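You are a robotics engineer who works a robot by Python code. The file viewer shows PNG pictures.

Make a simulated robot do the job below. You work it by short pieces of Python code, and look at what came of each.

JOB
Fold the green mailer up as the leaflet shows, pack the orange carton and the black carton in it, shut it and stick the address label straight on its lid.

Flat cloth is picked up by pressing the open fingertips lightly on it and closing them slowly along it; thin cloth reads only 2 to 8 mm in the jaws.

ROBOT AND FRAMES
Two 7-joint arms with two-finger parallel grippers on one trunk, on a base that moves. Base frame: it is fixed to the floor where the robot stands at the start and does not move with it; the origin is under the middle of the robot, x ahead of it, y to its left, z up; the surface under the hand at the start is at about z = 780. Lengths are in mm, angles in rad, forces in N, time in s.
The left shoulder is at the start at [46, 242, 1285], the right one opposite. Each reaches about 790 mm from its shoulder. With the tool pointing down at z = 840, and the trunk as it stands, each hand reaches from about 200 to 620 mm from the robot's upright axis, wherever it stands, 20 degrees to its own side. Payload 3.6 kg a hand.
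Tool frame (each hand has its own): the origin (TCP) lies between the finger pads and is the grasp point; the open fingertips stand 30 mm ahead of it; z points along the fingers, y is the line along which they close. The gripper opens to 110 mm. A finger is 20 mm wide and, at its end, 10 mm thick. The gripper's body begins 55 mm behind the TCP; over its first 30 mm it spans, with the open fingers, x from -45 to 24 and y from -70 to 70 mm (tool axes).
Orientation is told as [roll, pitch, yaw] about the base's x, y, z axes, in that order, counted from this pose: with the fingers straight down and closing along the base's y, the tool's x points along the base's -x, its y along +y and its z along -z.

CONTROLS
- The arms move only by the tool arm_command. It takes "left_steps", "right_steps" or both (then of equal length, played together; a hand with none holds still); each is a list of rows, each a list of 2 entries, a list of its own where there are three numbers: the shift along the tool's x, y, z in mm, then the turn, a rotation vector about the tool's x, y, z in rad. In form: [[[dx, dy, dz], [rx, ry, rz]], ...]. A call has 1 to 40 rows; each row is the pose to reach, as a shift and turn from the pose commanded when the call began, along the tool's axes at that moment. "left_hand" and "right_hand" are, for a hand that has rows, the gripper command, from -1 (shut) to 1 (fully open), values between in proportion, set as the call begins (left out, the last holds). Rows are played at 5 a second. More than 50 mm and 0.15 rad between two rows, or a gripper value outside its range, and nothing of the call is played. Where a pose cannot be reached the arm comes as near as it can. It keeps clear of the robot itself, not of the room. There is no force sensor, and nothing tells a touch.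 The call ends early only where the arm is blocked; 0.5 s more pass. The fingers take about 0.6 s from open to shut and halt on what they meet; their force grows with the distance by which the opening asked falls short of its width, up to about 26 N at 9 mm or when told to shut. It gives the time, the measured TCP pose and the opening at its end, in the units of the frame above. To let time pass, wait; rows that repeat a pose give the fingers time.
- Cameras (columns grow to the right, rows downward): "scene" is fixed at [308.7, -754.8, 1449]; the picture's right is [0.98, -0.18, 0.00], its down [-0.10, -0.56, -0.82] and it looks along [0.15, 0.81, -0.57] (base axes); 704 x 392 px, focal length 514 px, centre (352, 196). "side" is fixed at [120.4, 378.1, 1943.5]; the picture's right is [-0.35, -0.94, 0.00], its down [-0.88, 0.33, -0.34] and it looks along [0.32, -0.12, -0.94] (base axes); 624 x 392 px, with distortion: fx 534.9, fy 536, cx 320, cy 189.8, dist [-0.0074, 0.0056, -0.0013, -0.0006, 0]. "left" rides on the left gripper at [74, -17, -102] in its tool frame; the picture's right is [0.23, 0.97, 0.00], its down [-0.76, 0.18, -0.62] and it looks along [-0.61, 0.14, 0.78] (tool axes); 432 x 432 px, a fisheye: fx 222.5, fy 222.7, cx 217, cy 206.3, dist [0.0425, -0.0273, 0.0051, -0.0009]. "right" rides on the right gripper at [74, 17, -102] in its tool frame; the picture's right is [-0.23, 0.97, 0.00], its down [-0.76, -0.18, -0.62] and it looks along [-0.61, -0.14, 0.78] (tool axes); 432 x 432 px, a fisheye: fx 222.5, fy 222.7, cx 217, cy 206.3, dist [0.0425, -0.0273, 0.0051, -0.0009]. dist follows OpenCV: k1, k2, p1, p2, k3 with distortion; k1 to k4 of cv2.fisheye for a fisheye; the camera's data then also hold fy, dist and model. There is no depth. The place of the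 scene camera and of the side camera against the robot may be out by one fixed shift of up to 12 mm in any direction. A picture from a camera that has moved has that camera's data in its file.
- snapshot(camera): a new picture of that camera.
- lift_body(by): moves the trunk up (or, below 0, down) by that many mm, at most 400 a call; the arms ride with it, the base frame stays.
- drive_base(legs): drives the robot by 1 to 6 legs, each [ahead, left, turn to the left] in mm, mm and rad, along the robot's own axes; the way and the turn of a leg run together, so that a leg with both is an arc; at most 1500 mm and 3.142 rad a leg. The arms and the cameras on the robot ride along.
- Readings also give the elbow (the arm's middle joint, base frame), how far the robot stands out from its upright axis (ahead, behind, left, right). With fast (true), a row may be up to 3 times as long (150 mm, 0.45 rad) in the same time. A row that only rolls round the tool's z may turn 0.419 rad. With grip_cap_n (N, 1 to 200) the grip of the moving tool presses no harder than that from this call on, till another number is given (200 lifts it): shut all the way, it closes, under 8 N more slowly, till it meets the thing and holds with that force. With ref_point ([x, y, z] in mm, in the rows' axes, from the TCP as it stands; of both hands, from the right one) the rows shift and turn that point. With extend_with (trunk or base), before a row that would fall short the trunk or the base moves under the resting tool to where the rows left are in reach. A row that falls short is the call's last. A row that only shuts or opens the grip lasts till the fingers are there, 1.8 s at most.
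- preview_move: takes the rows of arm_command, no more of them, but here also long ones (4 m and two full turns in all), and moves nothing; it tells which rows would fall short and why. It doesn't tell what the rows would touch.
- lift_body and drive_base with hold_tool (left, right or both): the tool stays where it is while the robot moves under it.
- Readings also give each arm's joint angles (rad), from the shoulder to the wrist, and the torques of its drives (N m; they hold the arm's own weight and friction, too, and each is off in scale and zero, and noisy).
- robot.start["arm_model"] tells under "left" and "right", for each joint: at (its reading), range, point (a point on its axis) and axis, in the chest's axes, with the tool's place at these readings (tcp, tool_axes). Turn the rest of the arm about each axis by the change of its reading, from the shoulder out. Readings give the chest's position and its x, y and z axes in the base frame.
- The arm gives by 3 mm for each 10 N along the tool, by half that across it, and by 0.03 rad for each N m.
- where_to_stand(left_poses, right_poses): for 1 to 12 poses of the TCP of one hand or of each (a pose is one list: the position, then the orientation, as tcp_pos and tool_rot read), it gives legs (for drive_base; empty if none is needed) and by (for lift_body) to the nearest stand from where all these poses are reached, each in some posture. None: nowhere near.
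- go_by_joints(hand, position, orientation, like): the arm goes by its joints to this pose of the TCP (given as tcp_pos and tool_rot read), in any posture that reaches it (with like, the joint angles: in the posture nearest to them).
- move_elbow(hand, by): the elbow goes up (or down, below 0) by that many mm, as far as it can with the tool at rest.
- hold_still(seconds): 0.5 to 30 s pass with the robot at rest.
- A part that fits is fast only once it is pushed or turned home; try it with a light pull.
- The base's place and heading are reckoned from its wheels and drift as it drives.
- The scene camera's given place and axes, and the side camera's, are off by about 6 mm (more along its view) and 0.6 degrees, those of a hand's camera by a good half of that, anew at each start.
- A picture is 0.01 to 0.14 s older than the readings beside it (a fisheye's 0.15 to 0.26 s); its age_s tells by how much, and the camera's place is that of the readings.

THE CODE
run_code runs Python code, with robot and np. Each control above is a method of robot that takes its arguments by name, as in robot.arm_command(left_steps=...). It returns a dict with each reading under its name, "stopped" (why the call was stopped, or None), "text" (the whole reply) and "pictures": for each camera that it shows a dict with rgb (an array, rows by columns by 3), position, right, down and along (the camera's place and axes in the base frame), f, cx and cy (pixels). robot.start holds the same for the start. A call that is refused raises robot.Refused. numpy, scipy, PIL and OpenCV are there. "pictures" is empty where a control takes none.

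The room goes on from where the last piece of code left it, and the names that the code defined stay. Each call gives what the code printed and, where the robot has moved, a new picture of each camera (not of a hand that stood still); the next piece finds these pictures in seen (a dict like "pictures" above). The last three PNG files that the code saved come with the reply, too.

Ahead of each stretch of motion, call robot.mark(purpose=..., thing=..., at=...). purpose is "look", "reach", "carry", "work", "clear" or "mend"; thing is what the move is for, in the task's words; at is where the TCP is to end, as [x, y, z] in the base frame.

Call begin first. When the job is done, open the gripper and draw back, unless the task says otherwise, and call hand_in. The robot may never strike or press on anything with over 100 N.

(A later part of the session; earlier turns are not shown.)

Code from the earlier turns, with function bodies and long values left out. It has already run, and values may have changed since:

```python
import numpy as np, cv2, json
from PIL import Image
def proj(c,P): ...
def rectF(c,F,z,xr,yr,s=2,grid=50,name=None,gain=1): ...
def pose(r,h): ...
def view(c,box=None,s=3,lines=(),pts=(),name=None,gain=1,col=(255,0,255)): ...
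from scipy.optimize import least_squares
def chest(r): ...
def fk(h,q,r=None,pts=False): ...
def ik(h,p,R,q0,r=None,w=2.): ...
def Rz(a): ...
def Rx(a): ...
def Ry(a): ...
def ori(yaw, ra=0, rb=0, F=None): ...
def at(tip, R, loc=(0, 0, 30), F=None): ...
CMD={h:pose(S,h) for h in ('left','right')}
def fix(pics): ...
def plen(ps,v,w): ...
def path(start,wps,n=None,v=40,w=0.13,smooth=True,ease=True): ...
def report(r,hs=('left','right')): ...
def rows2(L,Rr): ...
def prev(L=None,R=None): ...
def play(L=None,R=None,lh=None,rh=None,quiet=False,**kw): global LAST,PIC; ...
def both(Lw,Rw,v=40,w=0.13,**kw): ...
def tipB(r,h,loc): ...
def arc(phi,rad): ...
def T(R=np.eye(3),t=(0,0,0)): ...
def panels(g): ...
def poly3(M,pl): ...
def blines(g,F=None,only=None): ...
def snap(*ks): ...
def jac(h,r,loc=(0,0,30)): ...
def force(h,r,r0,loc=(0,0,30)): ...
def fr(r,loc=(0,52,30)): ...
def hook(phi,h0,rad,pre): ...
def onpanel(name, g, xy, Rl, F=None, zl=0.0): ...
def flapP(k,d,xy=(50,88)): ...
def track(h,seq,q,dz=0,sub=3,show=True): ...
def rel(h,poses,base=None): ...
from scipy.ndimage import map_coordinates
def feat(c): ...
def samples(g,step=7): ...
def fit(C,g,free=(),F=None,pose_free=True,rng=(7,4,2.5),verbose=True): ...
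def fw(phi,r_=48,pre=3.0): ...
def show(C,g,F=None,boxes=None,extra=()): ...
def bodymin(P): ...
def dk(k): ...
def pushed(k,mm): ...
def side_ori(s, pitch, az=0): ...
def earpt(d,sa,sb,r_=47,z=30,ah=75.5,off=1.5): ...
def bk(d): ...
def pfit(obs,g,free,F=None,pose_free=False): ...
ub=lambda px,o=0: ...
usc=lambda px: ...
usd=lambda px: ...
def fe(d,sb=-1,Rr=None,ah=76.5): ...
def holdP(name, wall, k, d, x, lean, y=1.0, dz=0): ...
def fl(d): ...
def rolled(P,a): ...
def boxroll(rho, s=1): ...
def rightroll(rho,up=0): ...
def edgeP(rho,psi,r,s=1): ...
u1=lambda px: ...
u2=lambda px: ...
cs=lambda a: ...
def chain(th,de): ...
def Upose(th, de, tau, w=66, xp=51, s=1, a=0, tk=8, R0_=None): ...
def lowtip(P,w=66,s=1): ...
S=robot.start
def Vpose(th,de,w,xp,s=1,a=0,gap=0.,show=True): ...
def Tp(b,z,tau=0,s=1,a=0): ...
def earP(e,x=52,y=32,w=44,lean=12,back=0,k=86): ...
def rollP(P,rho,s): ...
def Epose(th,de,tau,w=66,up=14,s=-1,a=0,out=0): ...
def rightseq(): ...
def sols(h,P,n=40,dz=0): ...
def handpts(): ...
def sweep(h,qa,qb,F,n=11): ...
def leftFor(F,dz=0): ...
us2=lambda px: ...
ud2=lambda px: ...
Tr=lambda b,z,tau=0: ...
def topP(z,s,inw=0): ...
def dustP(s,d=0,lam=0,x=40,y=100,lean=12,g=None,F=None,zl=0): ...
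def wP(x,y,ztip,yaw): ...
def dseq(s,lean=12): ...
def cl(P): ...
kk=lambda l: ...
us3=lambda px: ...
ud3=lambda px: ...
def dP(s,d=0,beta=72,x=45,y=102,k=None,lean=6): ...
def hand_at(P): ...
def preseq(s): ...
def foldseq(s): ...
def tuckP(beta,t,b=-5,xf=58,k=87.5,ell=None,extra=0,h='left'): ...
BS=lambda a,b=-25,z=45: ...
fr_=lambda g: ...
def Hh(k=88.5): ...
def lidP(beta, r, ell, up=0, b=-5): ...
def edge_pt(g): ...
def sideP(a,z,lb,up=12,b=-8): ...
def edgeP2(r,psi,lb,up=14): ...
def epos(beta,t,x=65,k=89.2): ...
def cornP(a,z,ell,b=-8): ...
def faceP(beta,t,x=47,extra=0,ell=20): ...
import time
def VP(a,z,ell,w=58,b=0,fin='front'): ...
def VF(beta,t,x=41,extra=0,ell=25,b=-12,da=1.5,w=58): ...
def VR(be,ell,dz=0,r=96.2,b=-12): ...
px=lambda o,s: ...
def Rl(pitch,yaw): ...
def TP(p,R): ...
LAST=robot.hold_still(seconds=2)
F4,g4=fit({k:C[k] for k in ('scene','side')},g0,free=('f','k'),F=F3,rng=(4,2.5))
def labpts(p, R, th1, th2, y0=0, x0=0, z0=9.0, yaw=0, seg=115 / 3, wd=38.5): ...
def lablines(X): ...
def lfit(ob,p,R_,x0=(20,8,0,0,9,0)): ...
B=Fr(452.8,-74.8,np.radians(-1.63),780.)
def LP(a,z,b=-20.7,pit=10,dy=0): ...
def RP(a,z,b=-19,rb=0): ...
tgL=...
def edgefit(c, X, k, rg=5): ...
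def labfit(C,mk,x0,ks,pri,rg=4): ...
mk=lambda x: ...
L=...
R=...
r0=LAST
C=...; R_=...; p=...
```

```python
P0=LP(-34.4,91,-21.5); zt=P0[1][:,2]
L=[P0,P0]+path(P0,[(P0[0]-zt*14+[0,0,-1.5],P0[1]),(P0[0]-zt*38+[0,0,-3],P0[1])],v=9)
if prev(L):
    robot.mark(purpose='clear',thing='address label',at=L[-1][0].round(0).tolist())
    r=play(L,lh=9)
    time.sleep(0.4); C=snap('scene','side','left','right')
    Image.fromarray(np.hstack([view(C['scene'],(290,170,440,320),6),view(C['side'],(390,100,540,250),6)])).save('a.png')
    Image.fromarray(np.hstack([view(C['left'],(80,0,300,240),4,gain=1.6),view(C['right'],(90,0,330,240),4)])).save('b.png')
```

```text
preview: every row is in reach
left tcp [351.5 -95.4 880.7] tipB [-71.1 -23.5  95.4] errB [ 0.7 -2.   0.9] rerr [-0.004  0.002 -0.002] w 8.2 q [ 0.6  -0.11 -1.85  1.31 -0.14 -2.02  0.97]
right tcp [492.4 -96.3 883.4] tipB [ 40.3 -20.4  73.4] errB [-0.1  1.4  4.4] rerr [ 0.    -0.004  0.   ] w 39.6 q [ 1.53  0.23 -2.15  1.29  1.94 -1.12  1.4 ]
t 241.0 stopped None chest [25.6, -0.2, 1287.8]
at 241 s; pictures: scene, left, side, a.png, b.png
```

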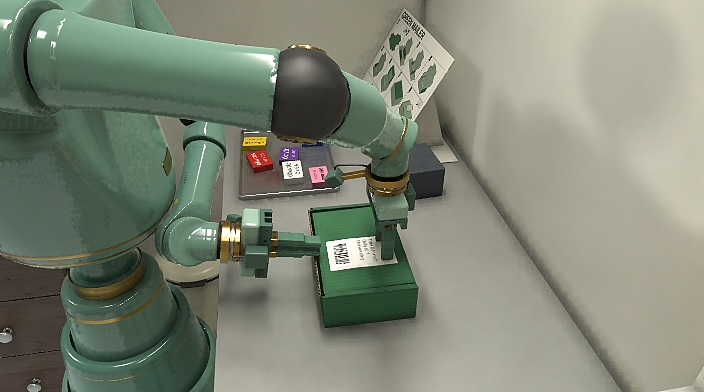

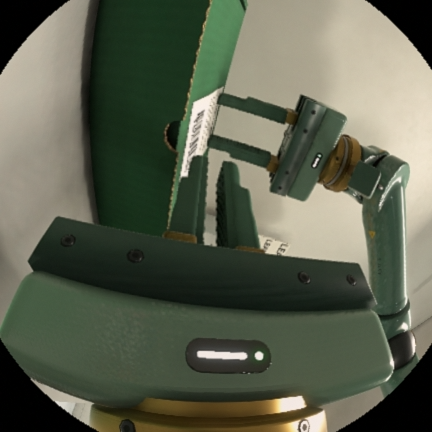

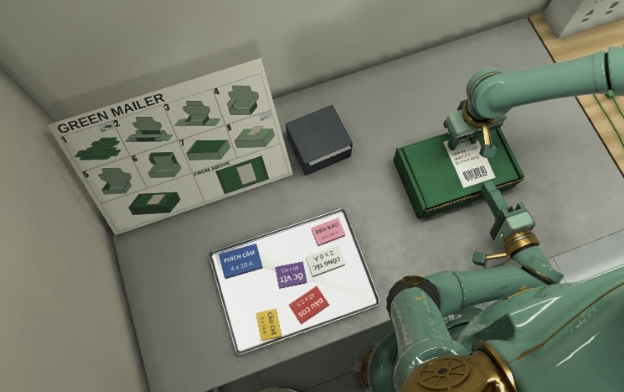

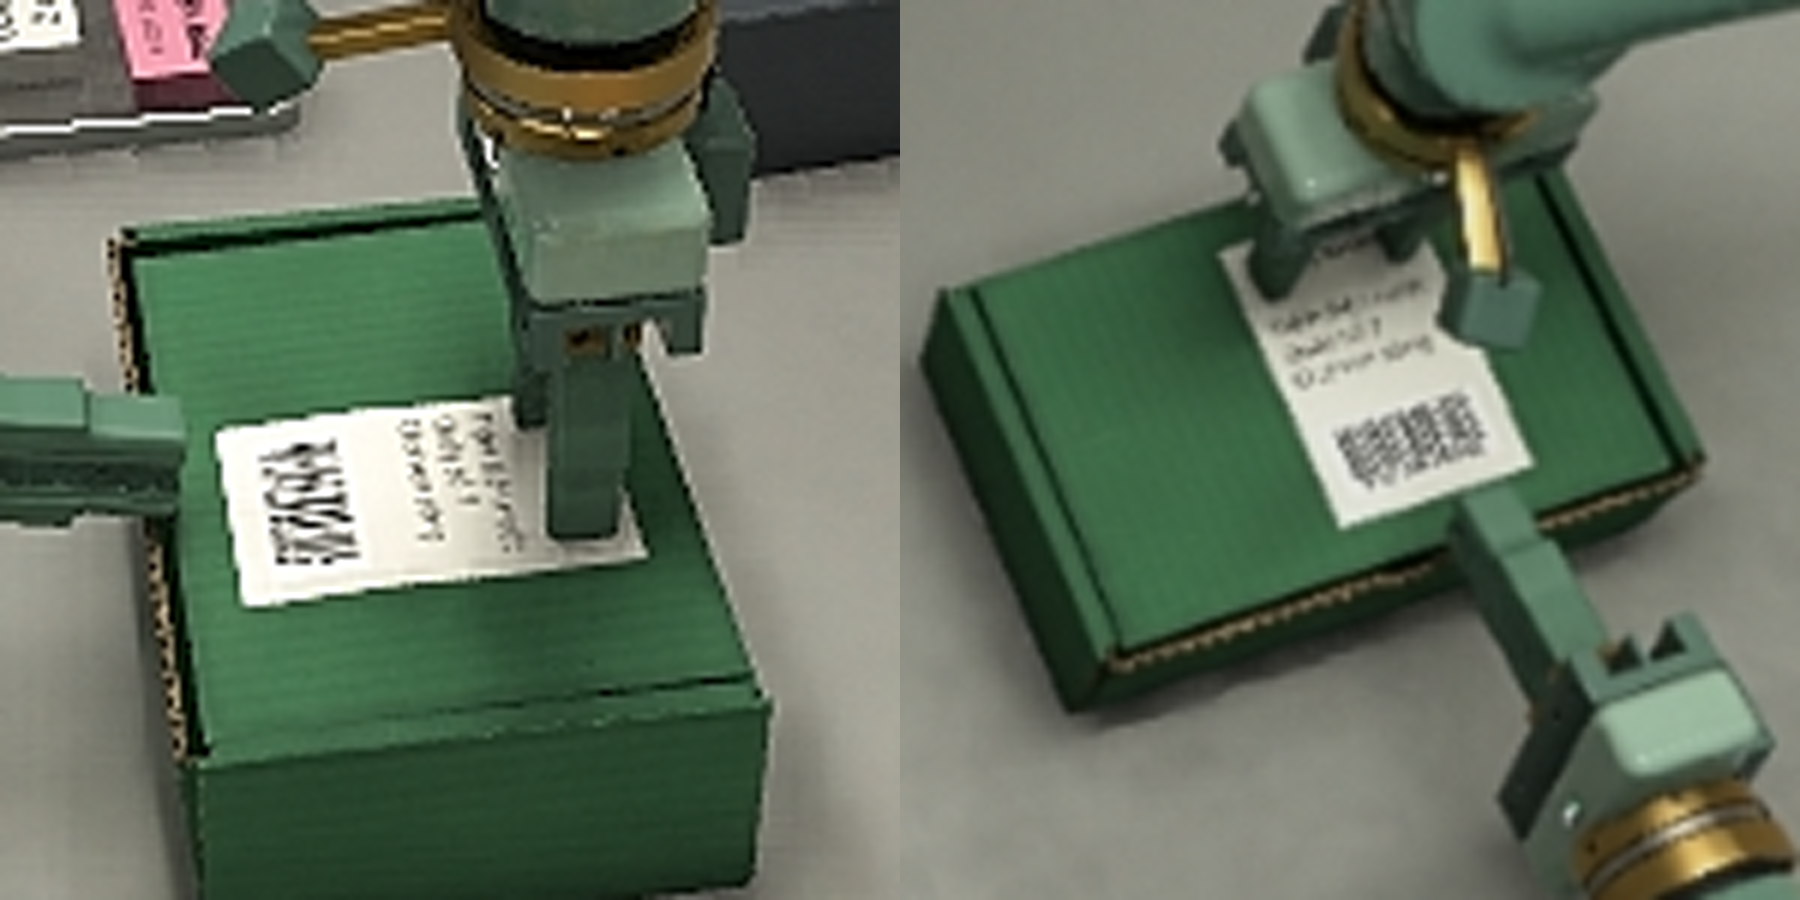

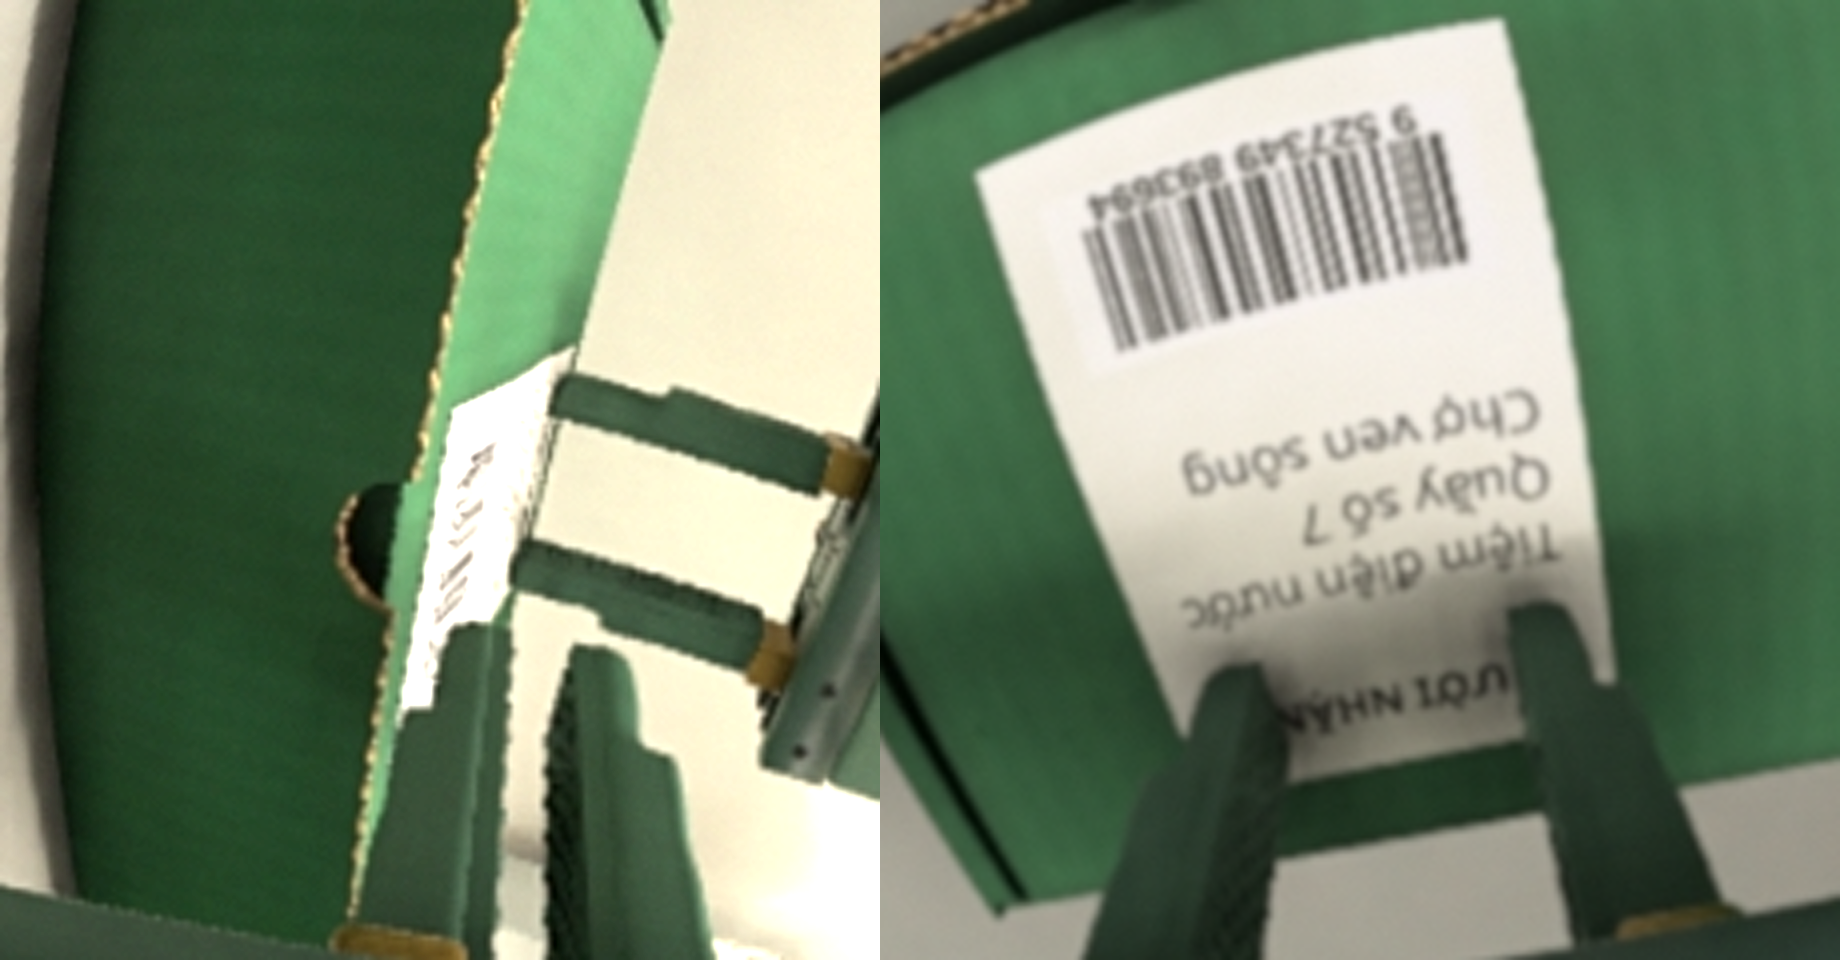

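```python
bb=-22
R=[RP(40,76,bb),RP(31,84,bb),RP(11,85,bb),RP(1.5,78,bb),RP(1,72,bb),RP(1,68,bb),RP(1,68,bb),RP(1,68,bb),RP(1,68,bb),
   RP(.7,75,bb),RP(-8,83,bb),RP(-28,84,bb),RP(-37.5,77,bb),RP(-38,71,bb),RP(-38,67,bb),RP(-38,67,bb),RP(-38,67,bb),RP(-38,67,bb)]
L=path(CMD['left'],[LP(-74,112,15,12),TP([398,60,925],Rl(18,-1)),TP([415,150,945],Rl(24,0))],n=11)
r0=LAST
if prev(L,R):
    robot.mark(purpose='work',thing='address label',at=R[-1][0].round(0).tolist())
    r=play(L,R)
    print(force('right',r,r0))
    time.sleep(0.4); C=snap('scene','side','left','right')
    Image.fromarray(np.hstack([view(C['scene'],(290,190,440,340),6),view(C['side'],(390,100,540,250),6)])).save('a.png')
```

```text
preview: every row is in reach
left tcp [387.7 147.8 955.8] tipB [-44.1 221.3 163.5] errB [ 0.2 -2.2 -1.4] rerr [-0.006  0.004 -0.002] w 8.2 q [ 0.84  0.74 -1.77  2.23  0.1  -1.9   0.79]
right tcp [414.4 -94.7 881.3] tipB [-37.6 -21.   71.3] errB [0.2 1.  4.3] rerr [ 0.001 -0.008 -0.002] w 39.6 q [ 1.56  0.32 -2.19  1.65  1.7  -1.09  1.74]
t 244.7 stopped None chest [25.4, 0.1, 1288.2]
(array([-0.2, -0.1, -2.7]), array([-0.13,  0.01,  0.1 ,  0.25, -0.04, -0.02, -0.  ]))
at 245 s; pictures: scene, right, left, side, a.png
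```

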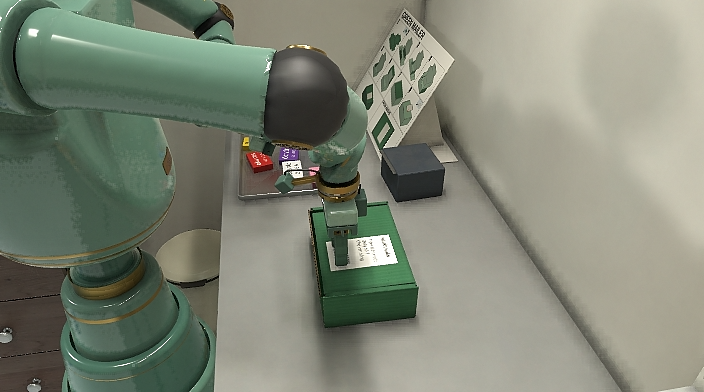

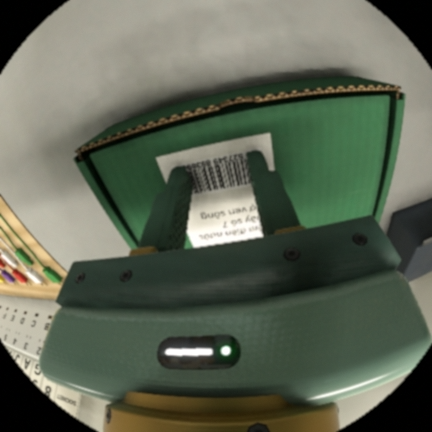

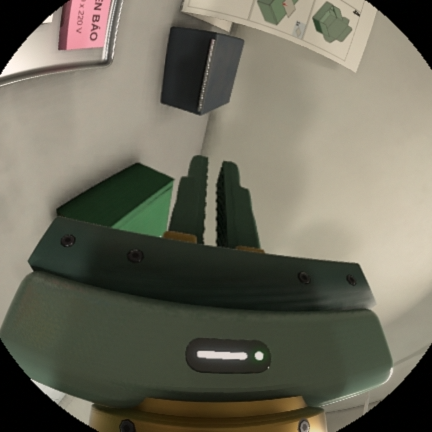

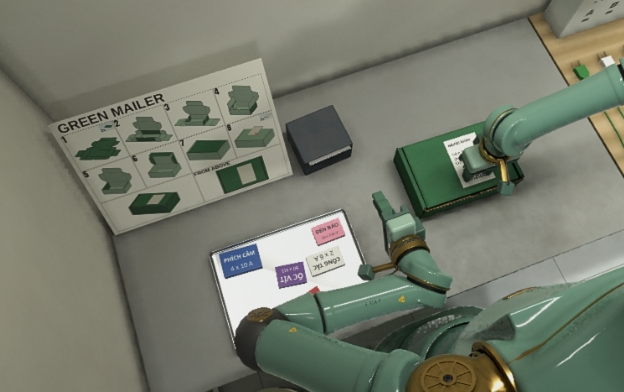

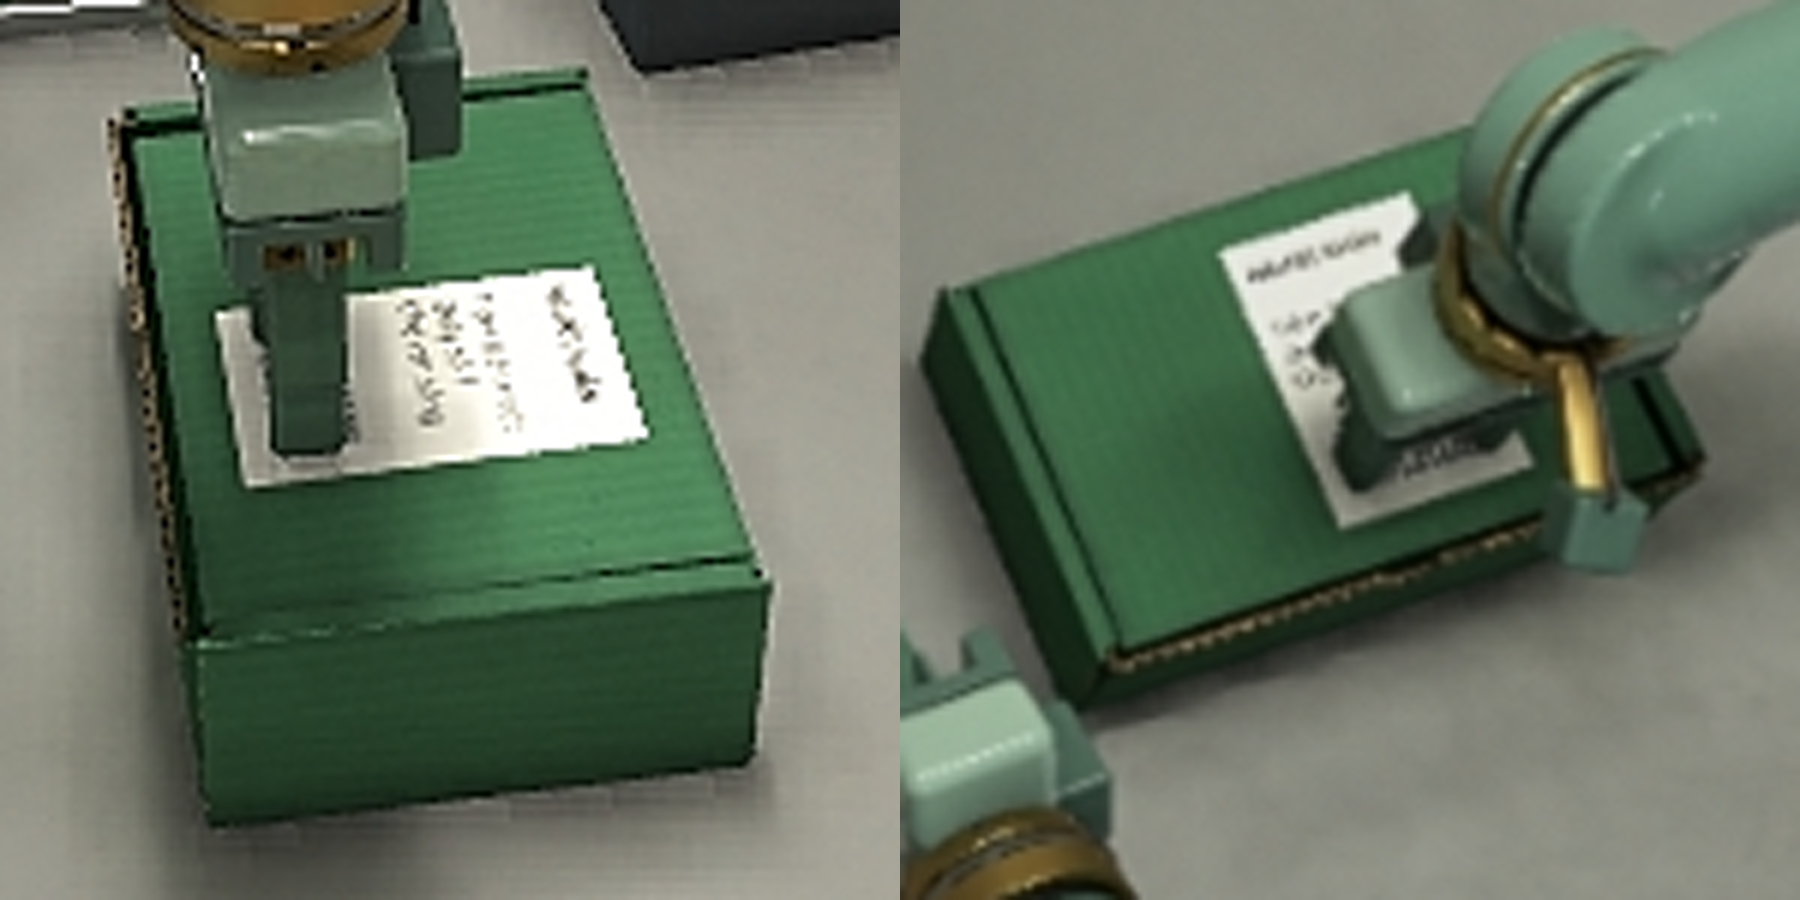

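```python
def flatlab(F):
    def m(x):
        c,s=np.cos(np.radians(x[2])),np.sin(np.radians(x[2])); P=[]
        for i in range(4):
            row=[]
            for sb in (1,-1):
                u,v=(i-1.5)*x[3]/3,sb*x[4]/2; a=x[0]+c*u-s*v; row.append(F.w([a,x[1]+s*u+c*v,73.6-(75.5-a)*0.024]))
            P.append(row)
        return np.array(P)
    return m
def meas(C,ks=('right','scene','side')):
    for k in ks:
        Fq,_=fit({k:C[k]},g4,F=B,rng=(4,2.5,2.5))
        labfit(C,flatlab(Fq),[0,-21.5,0,114.3,76.5],(k,),np.array([.02,.02,.02,.5,.5]),rg=4)
Cpre=C; meas(Cpre,('right','scene'))
R=[RP(-38,69.8,bb),RP(-40,70,bb),RP(-42.5,70,bb),RP(-45,70,bb)]
r0=LAST
if prev(None,R):
    robot.mark(purpose='work',thing='address label',at=R[-1][0].round(0).tolist())
    r=play(None,R)
    print(force('right',r,r0))
    time.sleep(0.4); C=snap('scene','side','left','right'); meas(C,('right','scene'))
    Image.fromarray(np.hstack([rectF(c['right'],B,71,(-100,20),(-130,130),3,50) for c in (Cpre,C)])).save('a.png')
```

```text
fit [452.1 -75.3] -1.71 shift [-0.7 -0.5] {} rms 0.47 {'base': 8, 'f': 20, 'efr': 6, 'efl': 6, 'sl': 22, 'tl': 15, 'sr': 20, 'tr': 13}
('right',) 24 [  0.46 -21.45  -0.18 114.3   75.6 ] rms 0.55
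fit [453.  -78.9] -1.67 shift [ 0.3 -4. ] {} rms 0.83 {'base': 40, 'f': 54, 'k': 44, 'efr': 5, 'efl': 9, 'ekl': 1, 'ekr': 9, 'sl': 9, 'sr': 36, 'lid': 30}
('scene',) 55 [ -0.78 -18.39   0.36 114.06  76.9 ] rms 0.17
preview: every row is in reach
left tcp [388.5 148.6 957.5] tipB [-43.3 222.1 165.2] errB [ 0.9 -1.4  0.3] rerr [-0.006  0.004 -0.002] w 8.2 q [ 0.84  0.74 -1.77  2.23  0.1  -1.9   0.79]
right tcp [406.5 -94.9 882.3] tipB [-45.5 -21.4  72.3] errB [-0.7  0.6  2.3] rerr [ 0.001 -0.008 -0.002] w 39.6 q [ 1.56  0.32 -2.2   1.67  1.69 -1.09  1.76]
t 245.8 stopped None chest [25.6, 0.6, 1288.3]
(array([-1.8, -1. ,  6.1]), array([-0.6 ,  0.12,  0.55, -0.04, -0.01, -0.06, -0.03]))
fit [449.3 -75.8] -1.92 shift [-3.5 -1.1] {} rms 0.72 {'base': 7, 'f': 17, 'efr': 6, 'efl': 6, 'sl': 21, 'tl': 15, 'sr': 20, 'tr': 13}
('right',) 16 [  0.32 -21.04  -0.06 114.3   75.1 ] rms 0.65
fit [452.  -78.8] -1.62 shift [-0.7 -4. ] {} rms 0.84 {'base': 41, 'f': 53, 'k': 42, 'efr': 3, 'efl': 9, 'ekr': 9, 'sl': 9, 'sr': 36, 'lid': 29}
('scene',) 51 [ -0.4  -18.56   0.21 114.64  76.73] rms 0.16
at 246 s; pictures: scene, right, side, a.png
```

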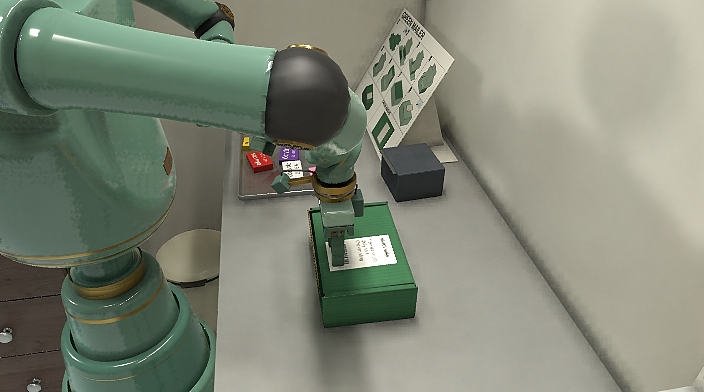

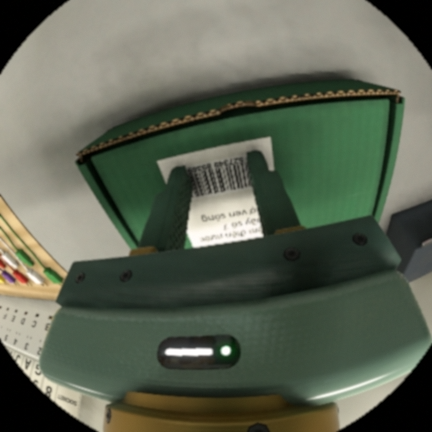

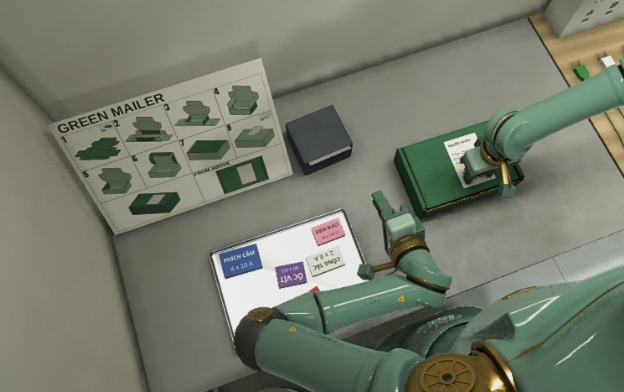

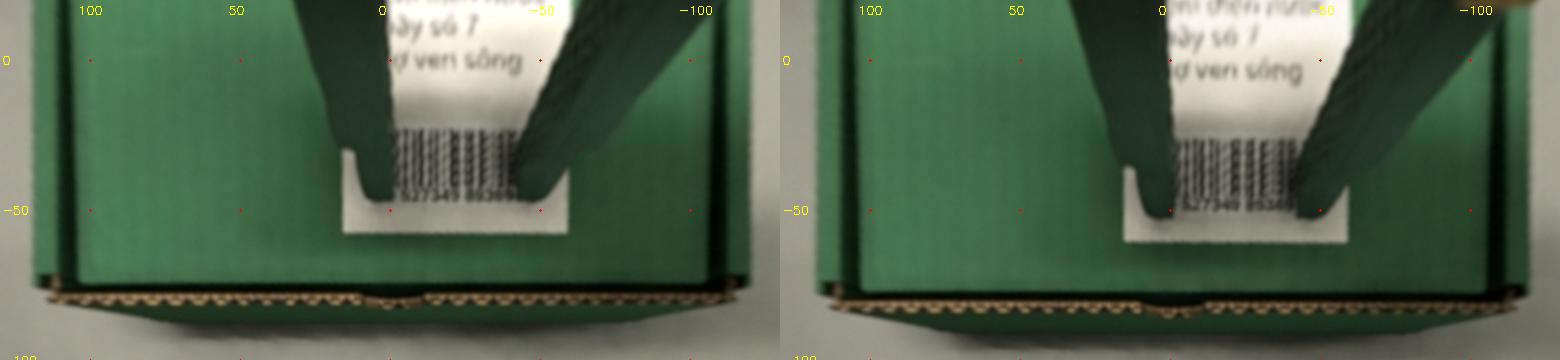

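```python
R1=[RP(-45,76,bb),RP(-45,92,bb-3)]
R2=path(R1[-1],[at([-45,-60,140],ori(0,4,0)),at([-50,-190,200],ori(0,10,0))],v=36)
L2=path(CMD['left'],[TP([410,190,975],Rl(30,2))],n=len(R2))
if prev(None,R1+R2) and prev(L2):
    robot.mark(purpose='clear',thing='green mailer',at=R2[-1][0].round(0).tolist())
    play(None,R1,quiet=True)
    r=play(L2,R2,lh=110,rh=110)
    time.sleep(1.0); C=snap('scene','side','left','right'); meas(C,('scene','side','right'))
    Image.fromarray(np.hstack([view(C['scene'],(290,190,440,340),6,gain=1.2),view(C['side'],(385,95,535,245),6,gain=1.2)])).save('a.png')
    Image.fromarray(np.hstack([rectF(C[k],B,72.5,(-110,110),(-140,140),3,50,gain=1.2) for k in ('side','scene')])).save('b.png')
    Image.fromarray(np.vstack([np.hstack([S['pictures']['scene']['rgb'],S['pictures']['side']['rgb']]),np.hstack([C['scene']['rgb'],C['side']['rgb']])])).save('c.png')
```

```text
preview: every row is in reach
preview: every row is in reach
left tcp [385.5 186.5 989.7] tipB [-48.7 260.7 194.7] errB [ 1.5 -2.6 -0.3] rerr [-0.007 -0.002 -0.003] w 109.9 q [ 0.91  0.9  -1.71  2.4   0.29 -1.88  0.73]
right tcp [ 397.6 -268.1 1009.5] tipB [ -49.7 -189.7  199.9] errB [ 0.3  0.4 -0. ] rerr [-0.003  0.001  0.002] w 109.9 q [ 1.87  1.05 -2.16  2.03  1.95 -1.21  1.27]
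t 249.1 stopped None chest [25.5, -0.2, 1288.4]
fit [451.9 -78.7] -1.84 shift [-0.8 -4. ] {} rms 0.91 {'base': 53, 'f': 73, 'k': 38, 'efr': 7, 'efl': 9, 'ekr': 9, 'sl': 9, 'sr': 37, 'lid': 26}
('scene',) 41 [ -0.38 -18.64   0.34 115.12  76.81] rms 0.17
fit [450.7 -73.1] -1.67 shift [-2.1  1.7] {} rms 0.66 {'base': 46, 'f': 35, 'k': 41, 'efr': 6, 'efl': 8, 'ekl': 17, 'sl': 32, 'sr': 8, 'tr': 2, 'lid': 30}
('side',) 72 [  0.29 -22.69  -0.17 114.95  76.95] rms 0.12
fit [460.8 -76.8] -1.14 shift [ 8.1 -1.8] {} rms 0.97 {'base': 50, 'f': 38, 'k': 7, 'efr': 4, 'efl': 9, 'ekr': 10, 'sl': 16, 'tl': 9, 'il': 1, 'sr': 28}
('right',) 40 [ -0.01 -21.2   -0.32 114.3   76.63] rms 0.24
at 249 s; pictures: scene, right, left, side, a.png, b.png, c.png
```

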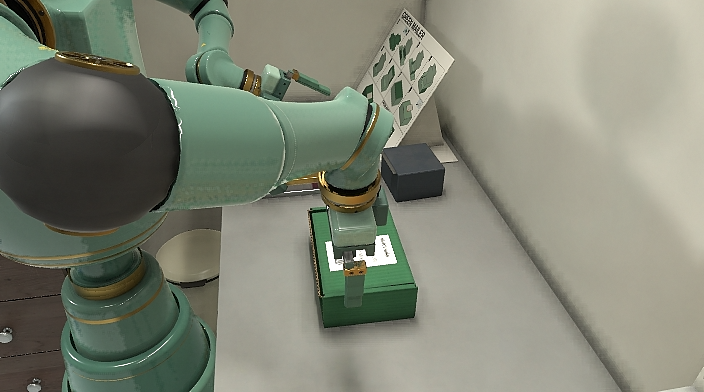

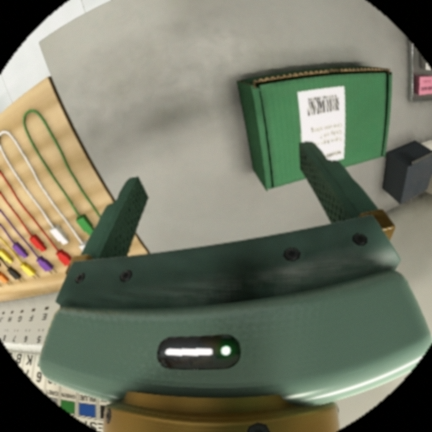

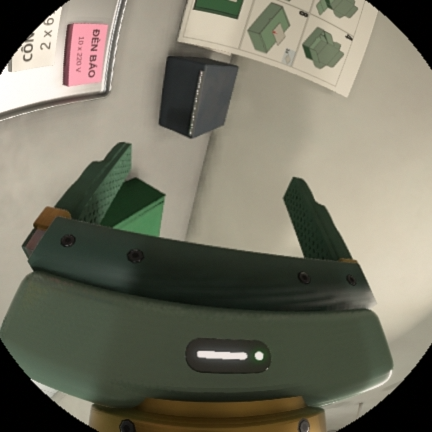

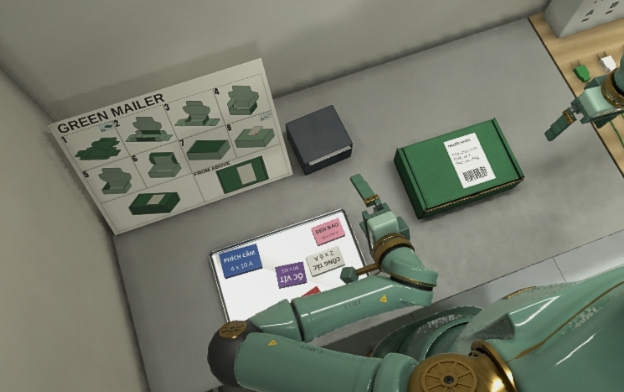

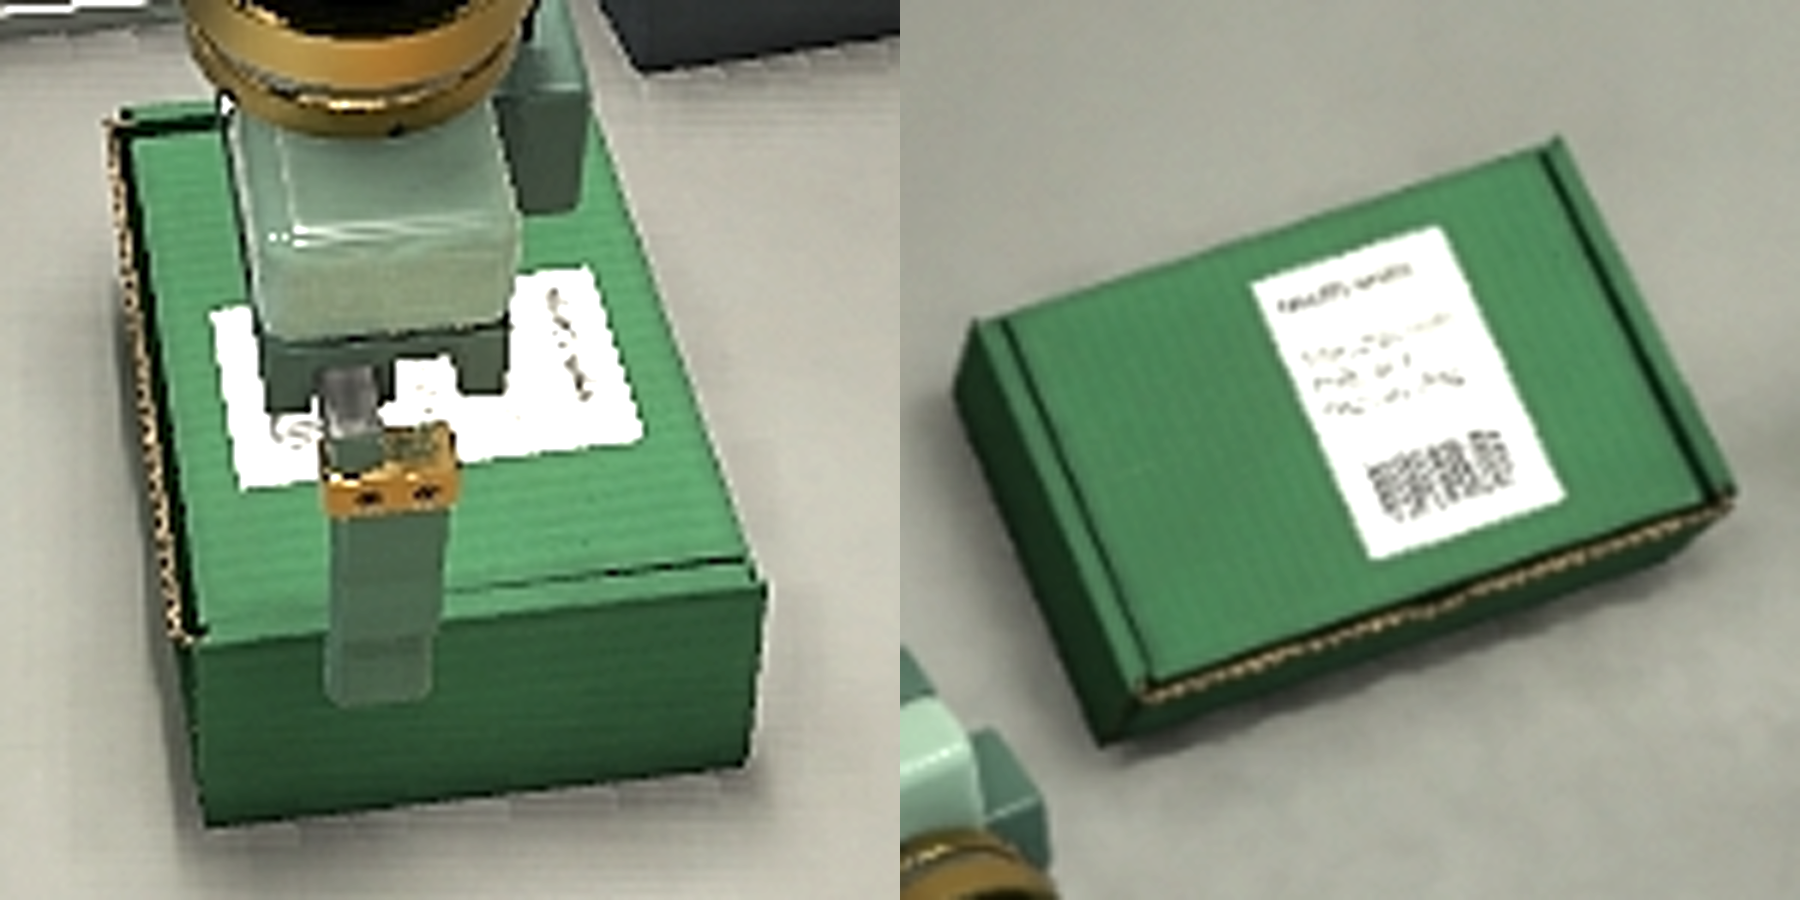

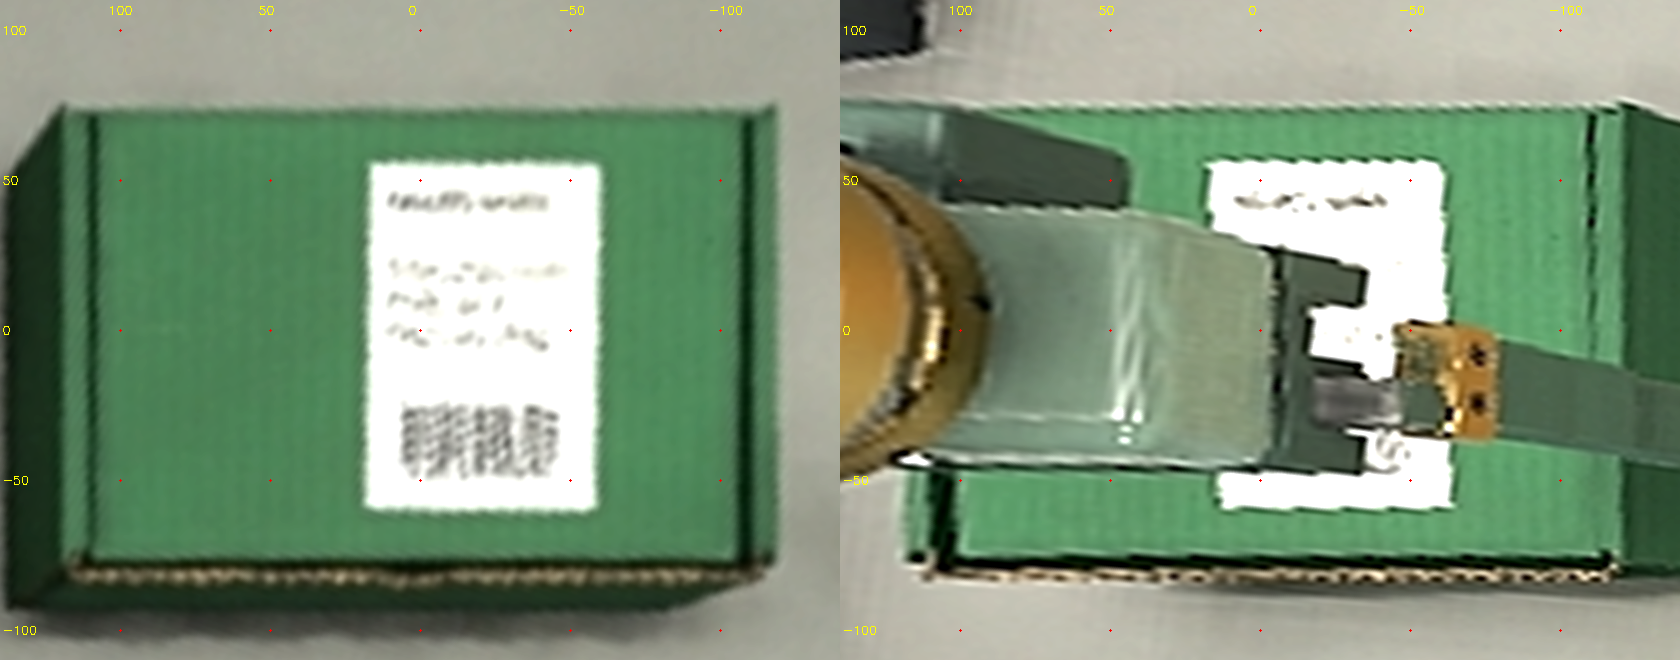

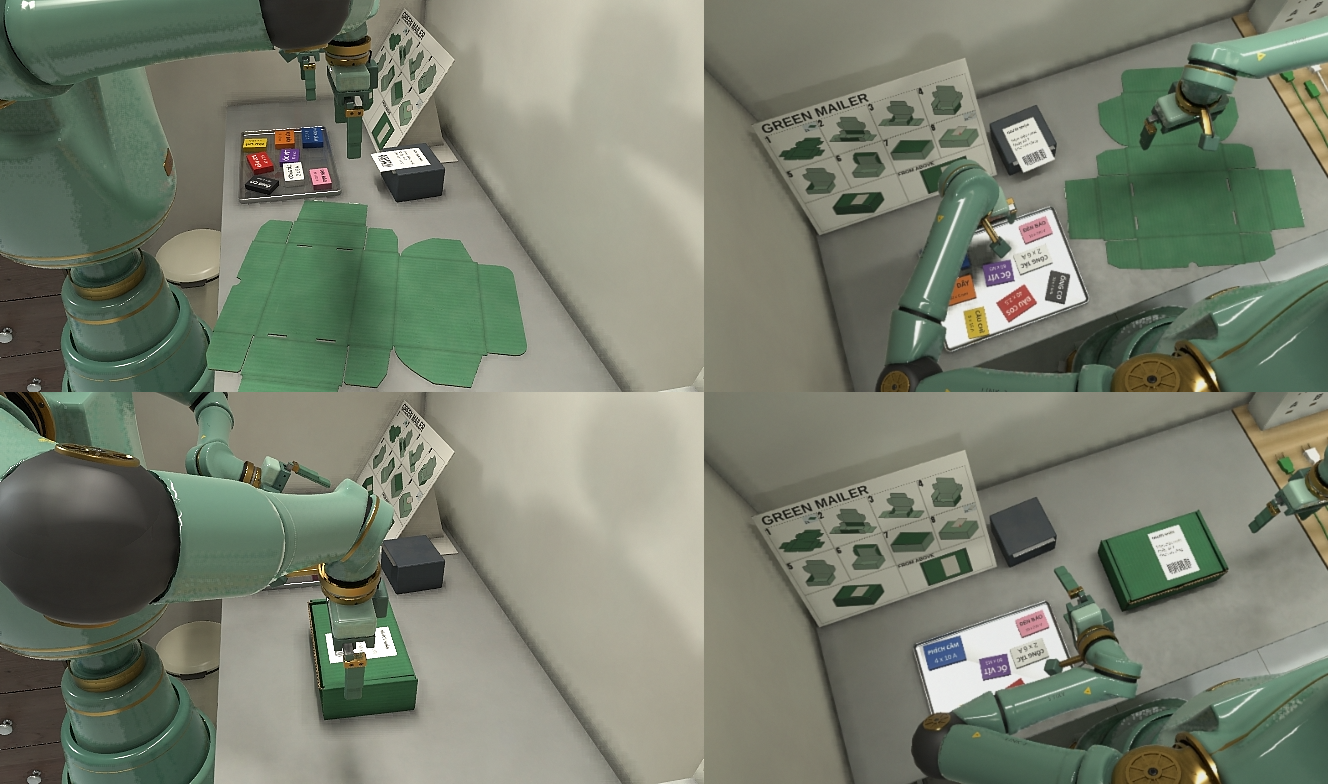

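```python
Ca=C; robot.hold_still(seconds=6); C=snap('scene','side','right')
for k,bx in (('scene',(300,195,425,330)),('side',(390,110,530,225))):
    x0,y0,x1,y1=bx; f=lambda c:c[k]['rgb'][y0:y1,x0:x1].astype(np.float32).mean(2)
    print(k,cv2.phaseCorrelate(f(Ca),f(C))[0],np.abs(f(Ca)-f(C)).mean().round(2),np.percentile(np.abs(f(Ca)-f(C)),99.9).round(1))
Image.fromarray(np.hstack([view(c['right'],(225,50,405,200),5,gain=1.2) for c in (Ca,C)])).save('a.png')
```

```text
scene (0.5039177901443992, 0.497440003599678) 1.03 44.9
side (-0.00472999510873251, -0.0016975369494360848) 0.74 3.3
at 255 s; pictures: scene, side, a.png
```

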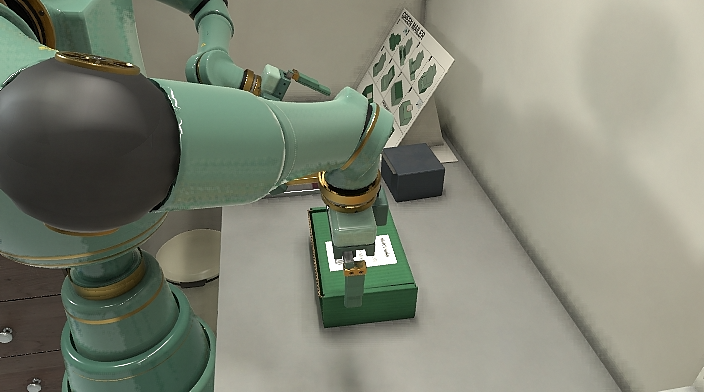

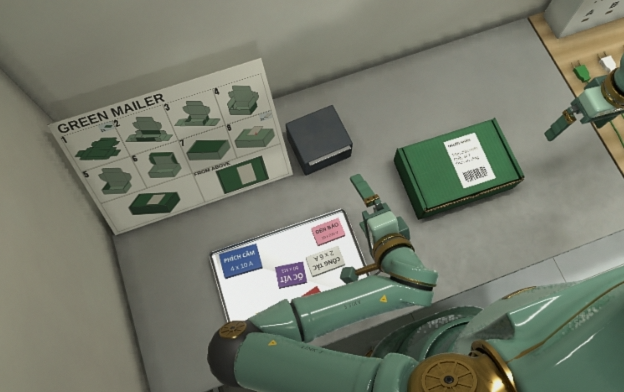

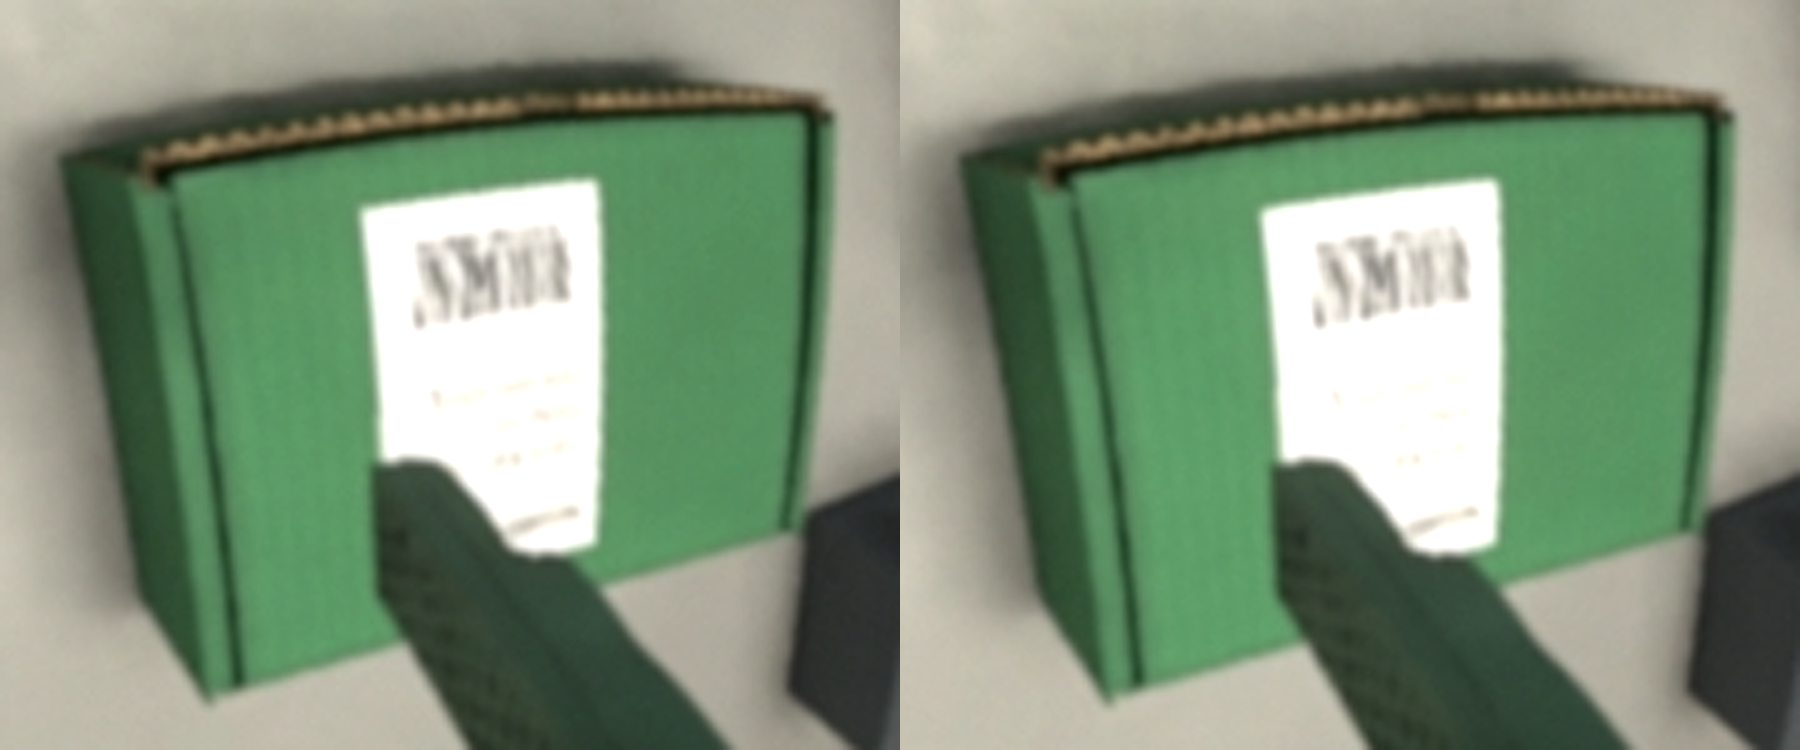

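Request:
hand_in()

```text
Handed in.
```

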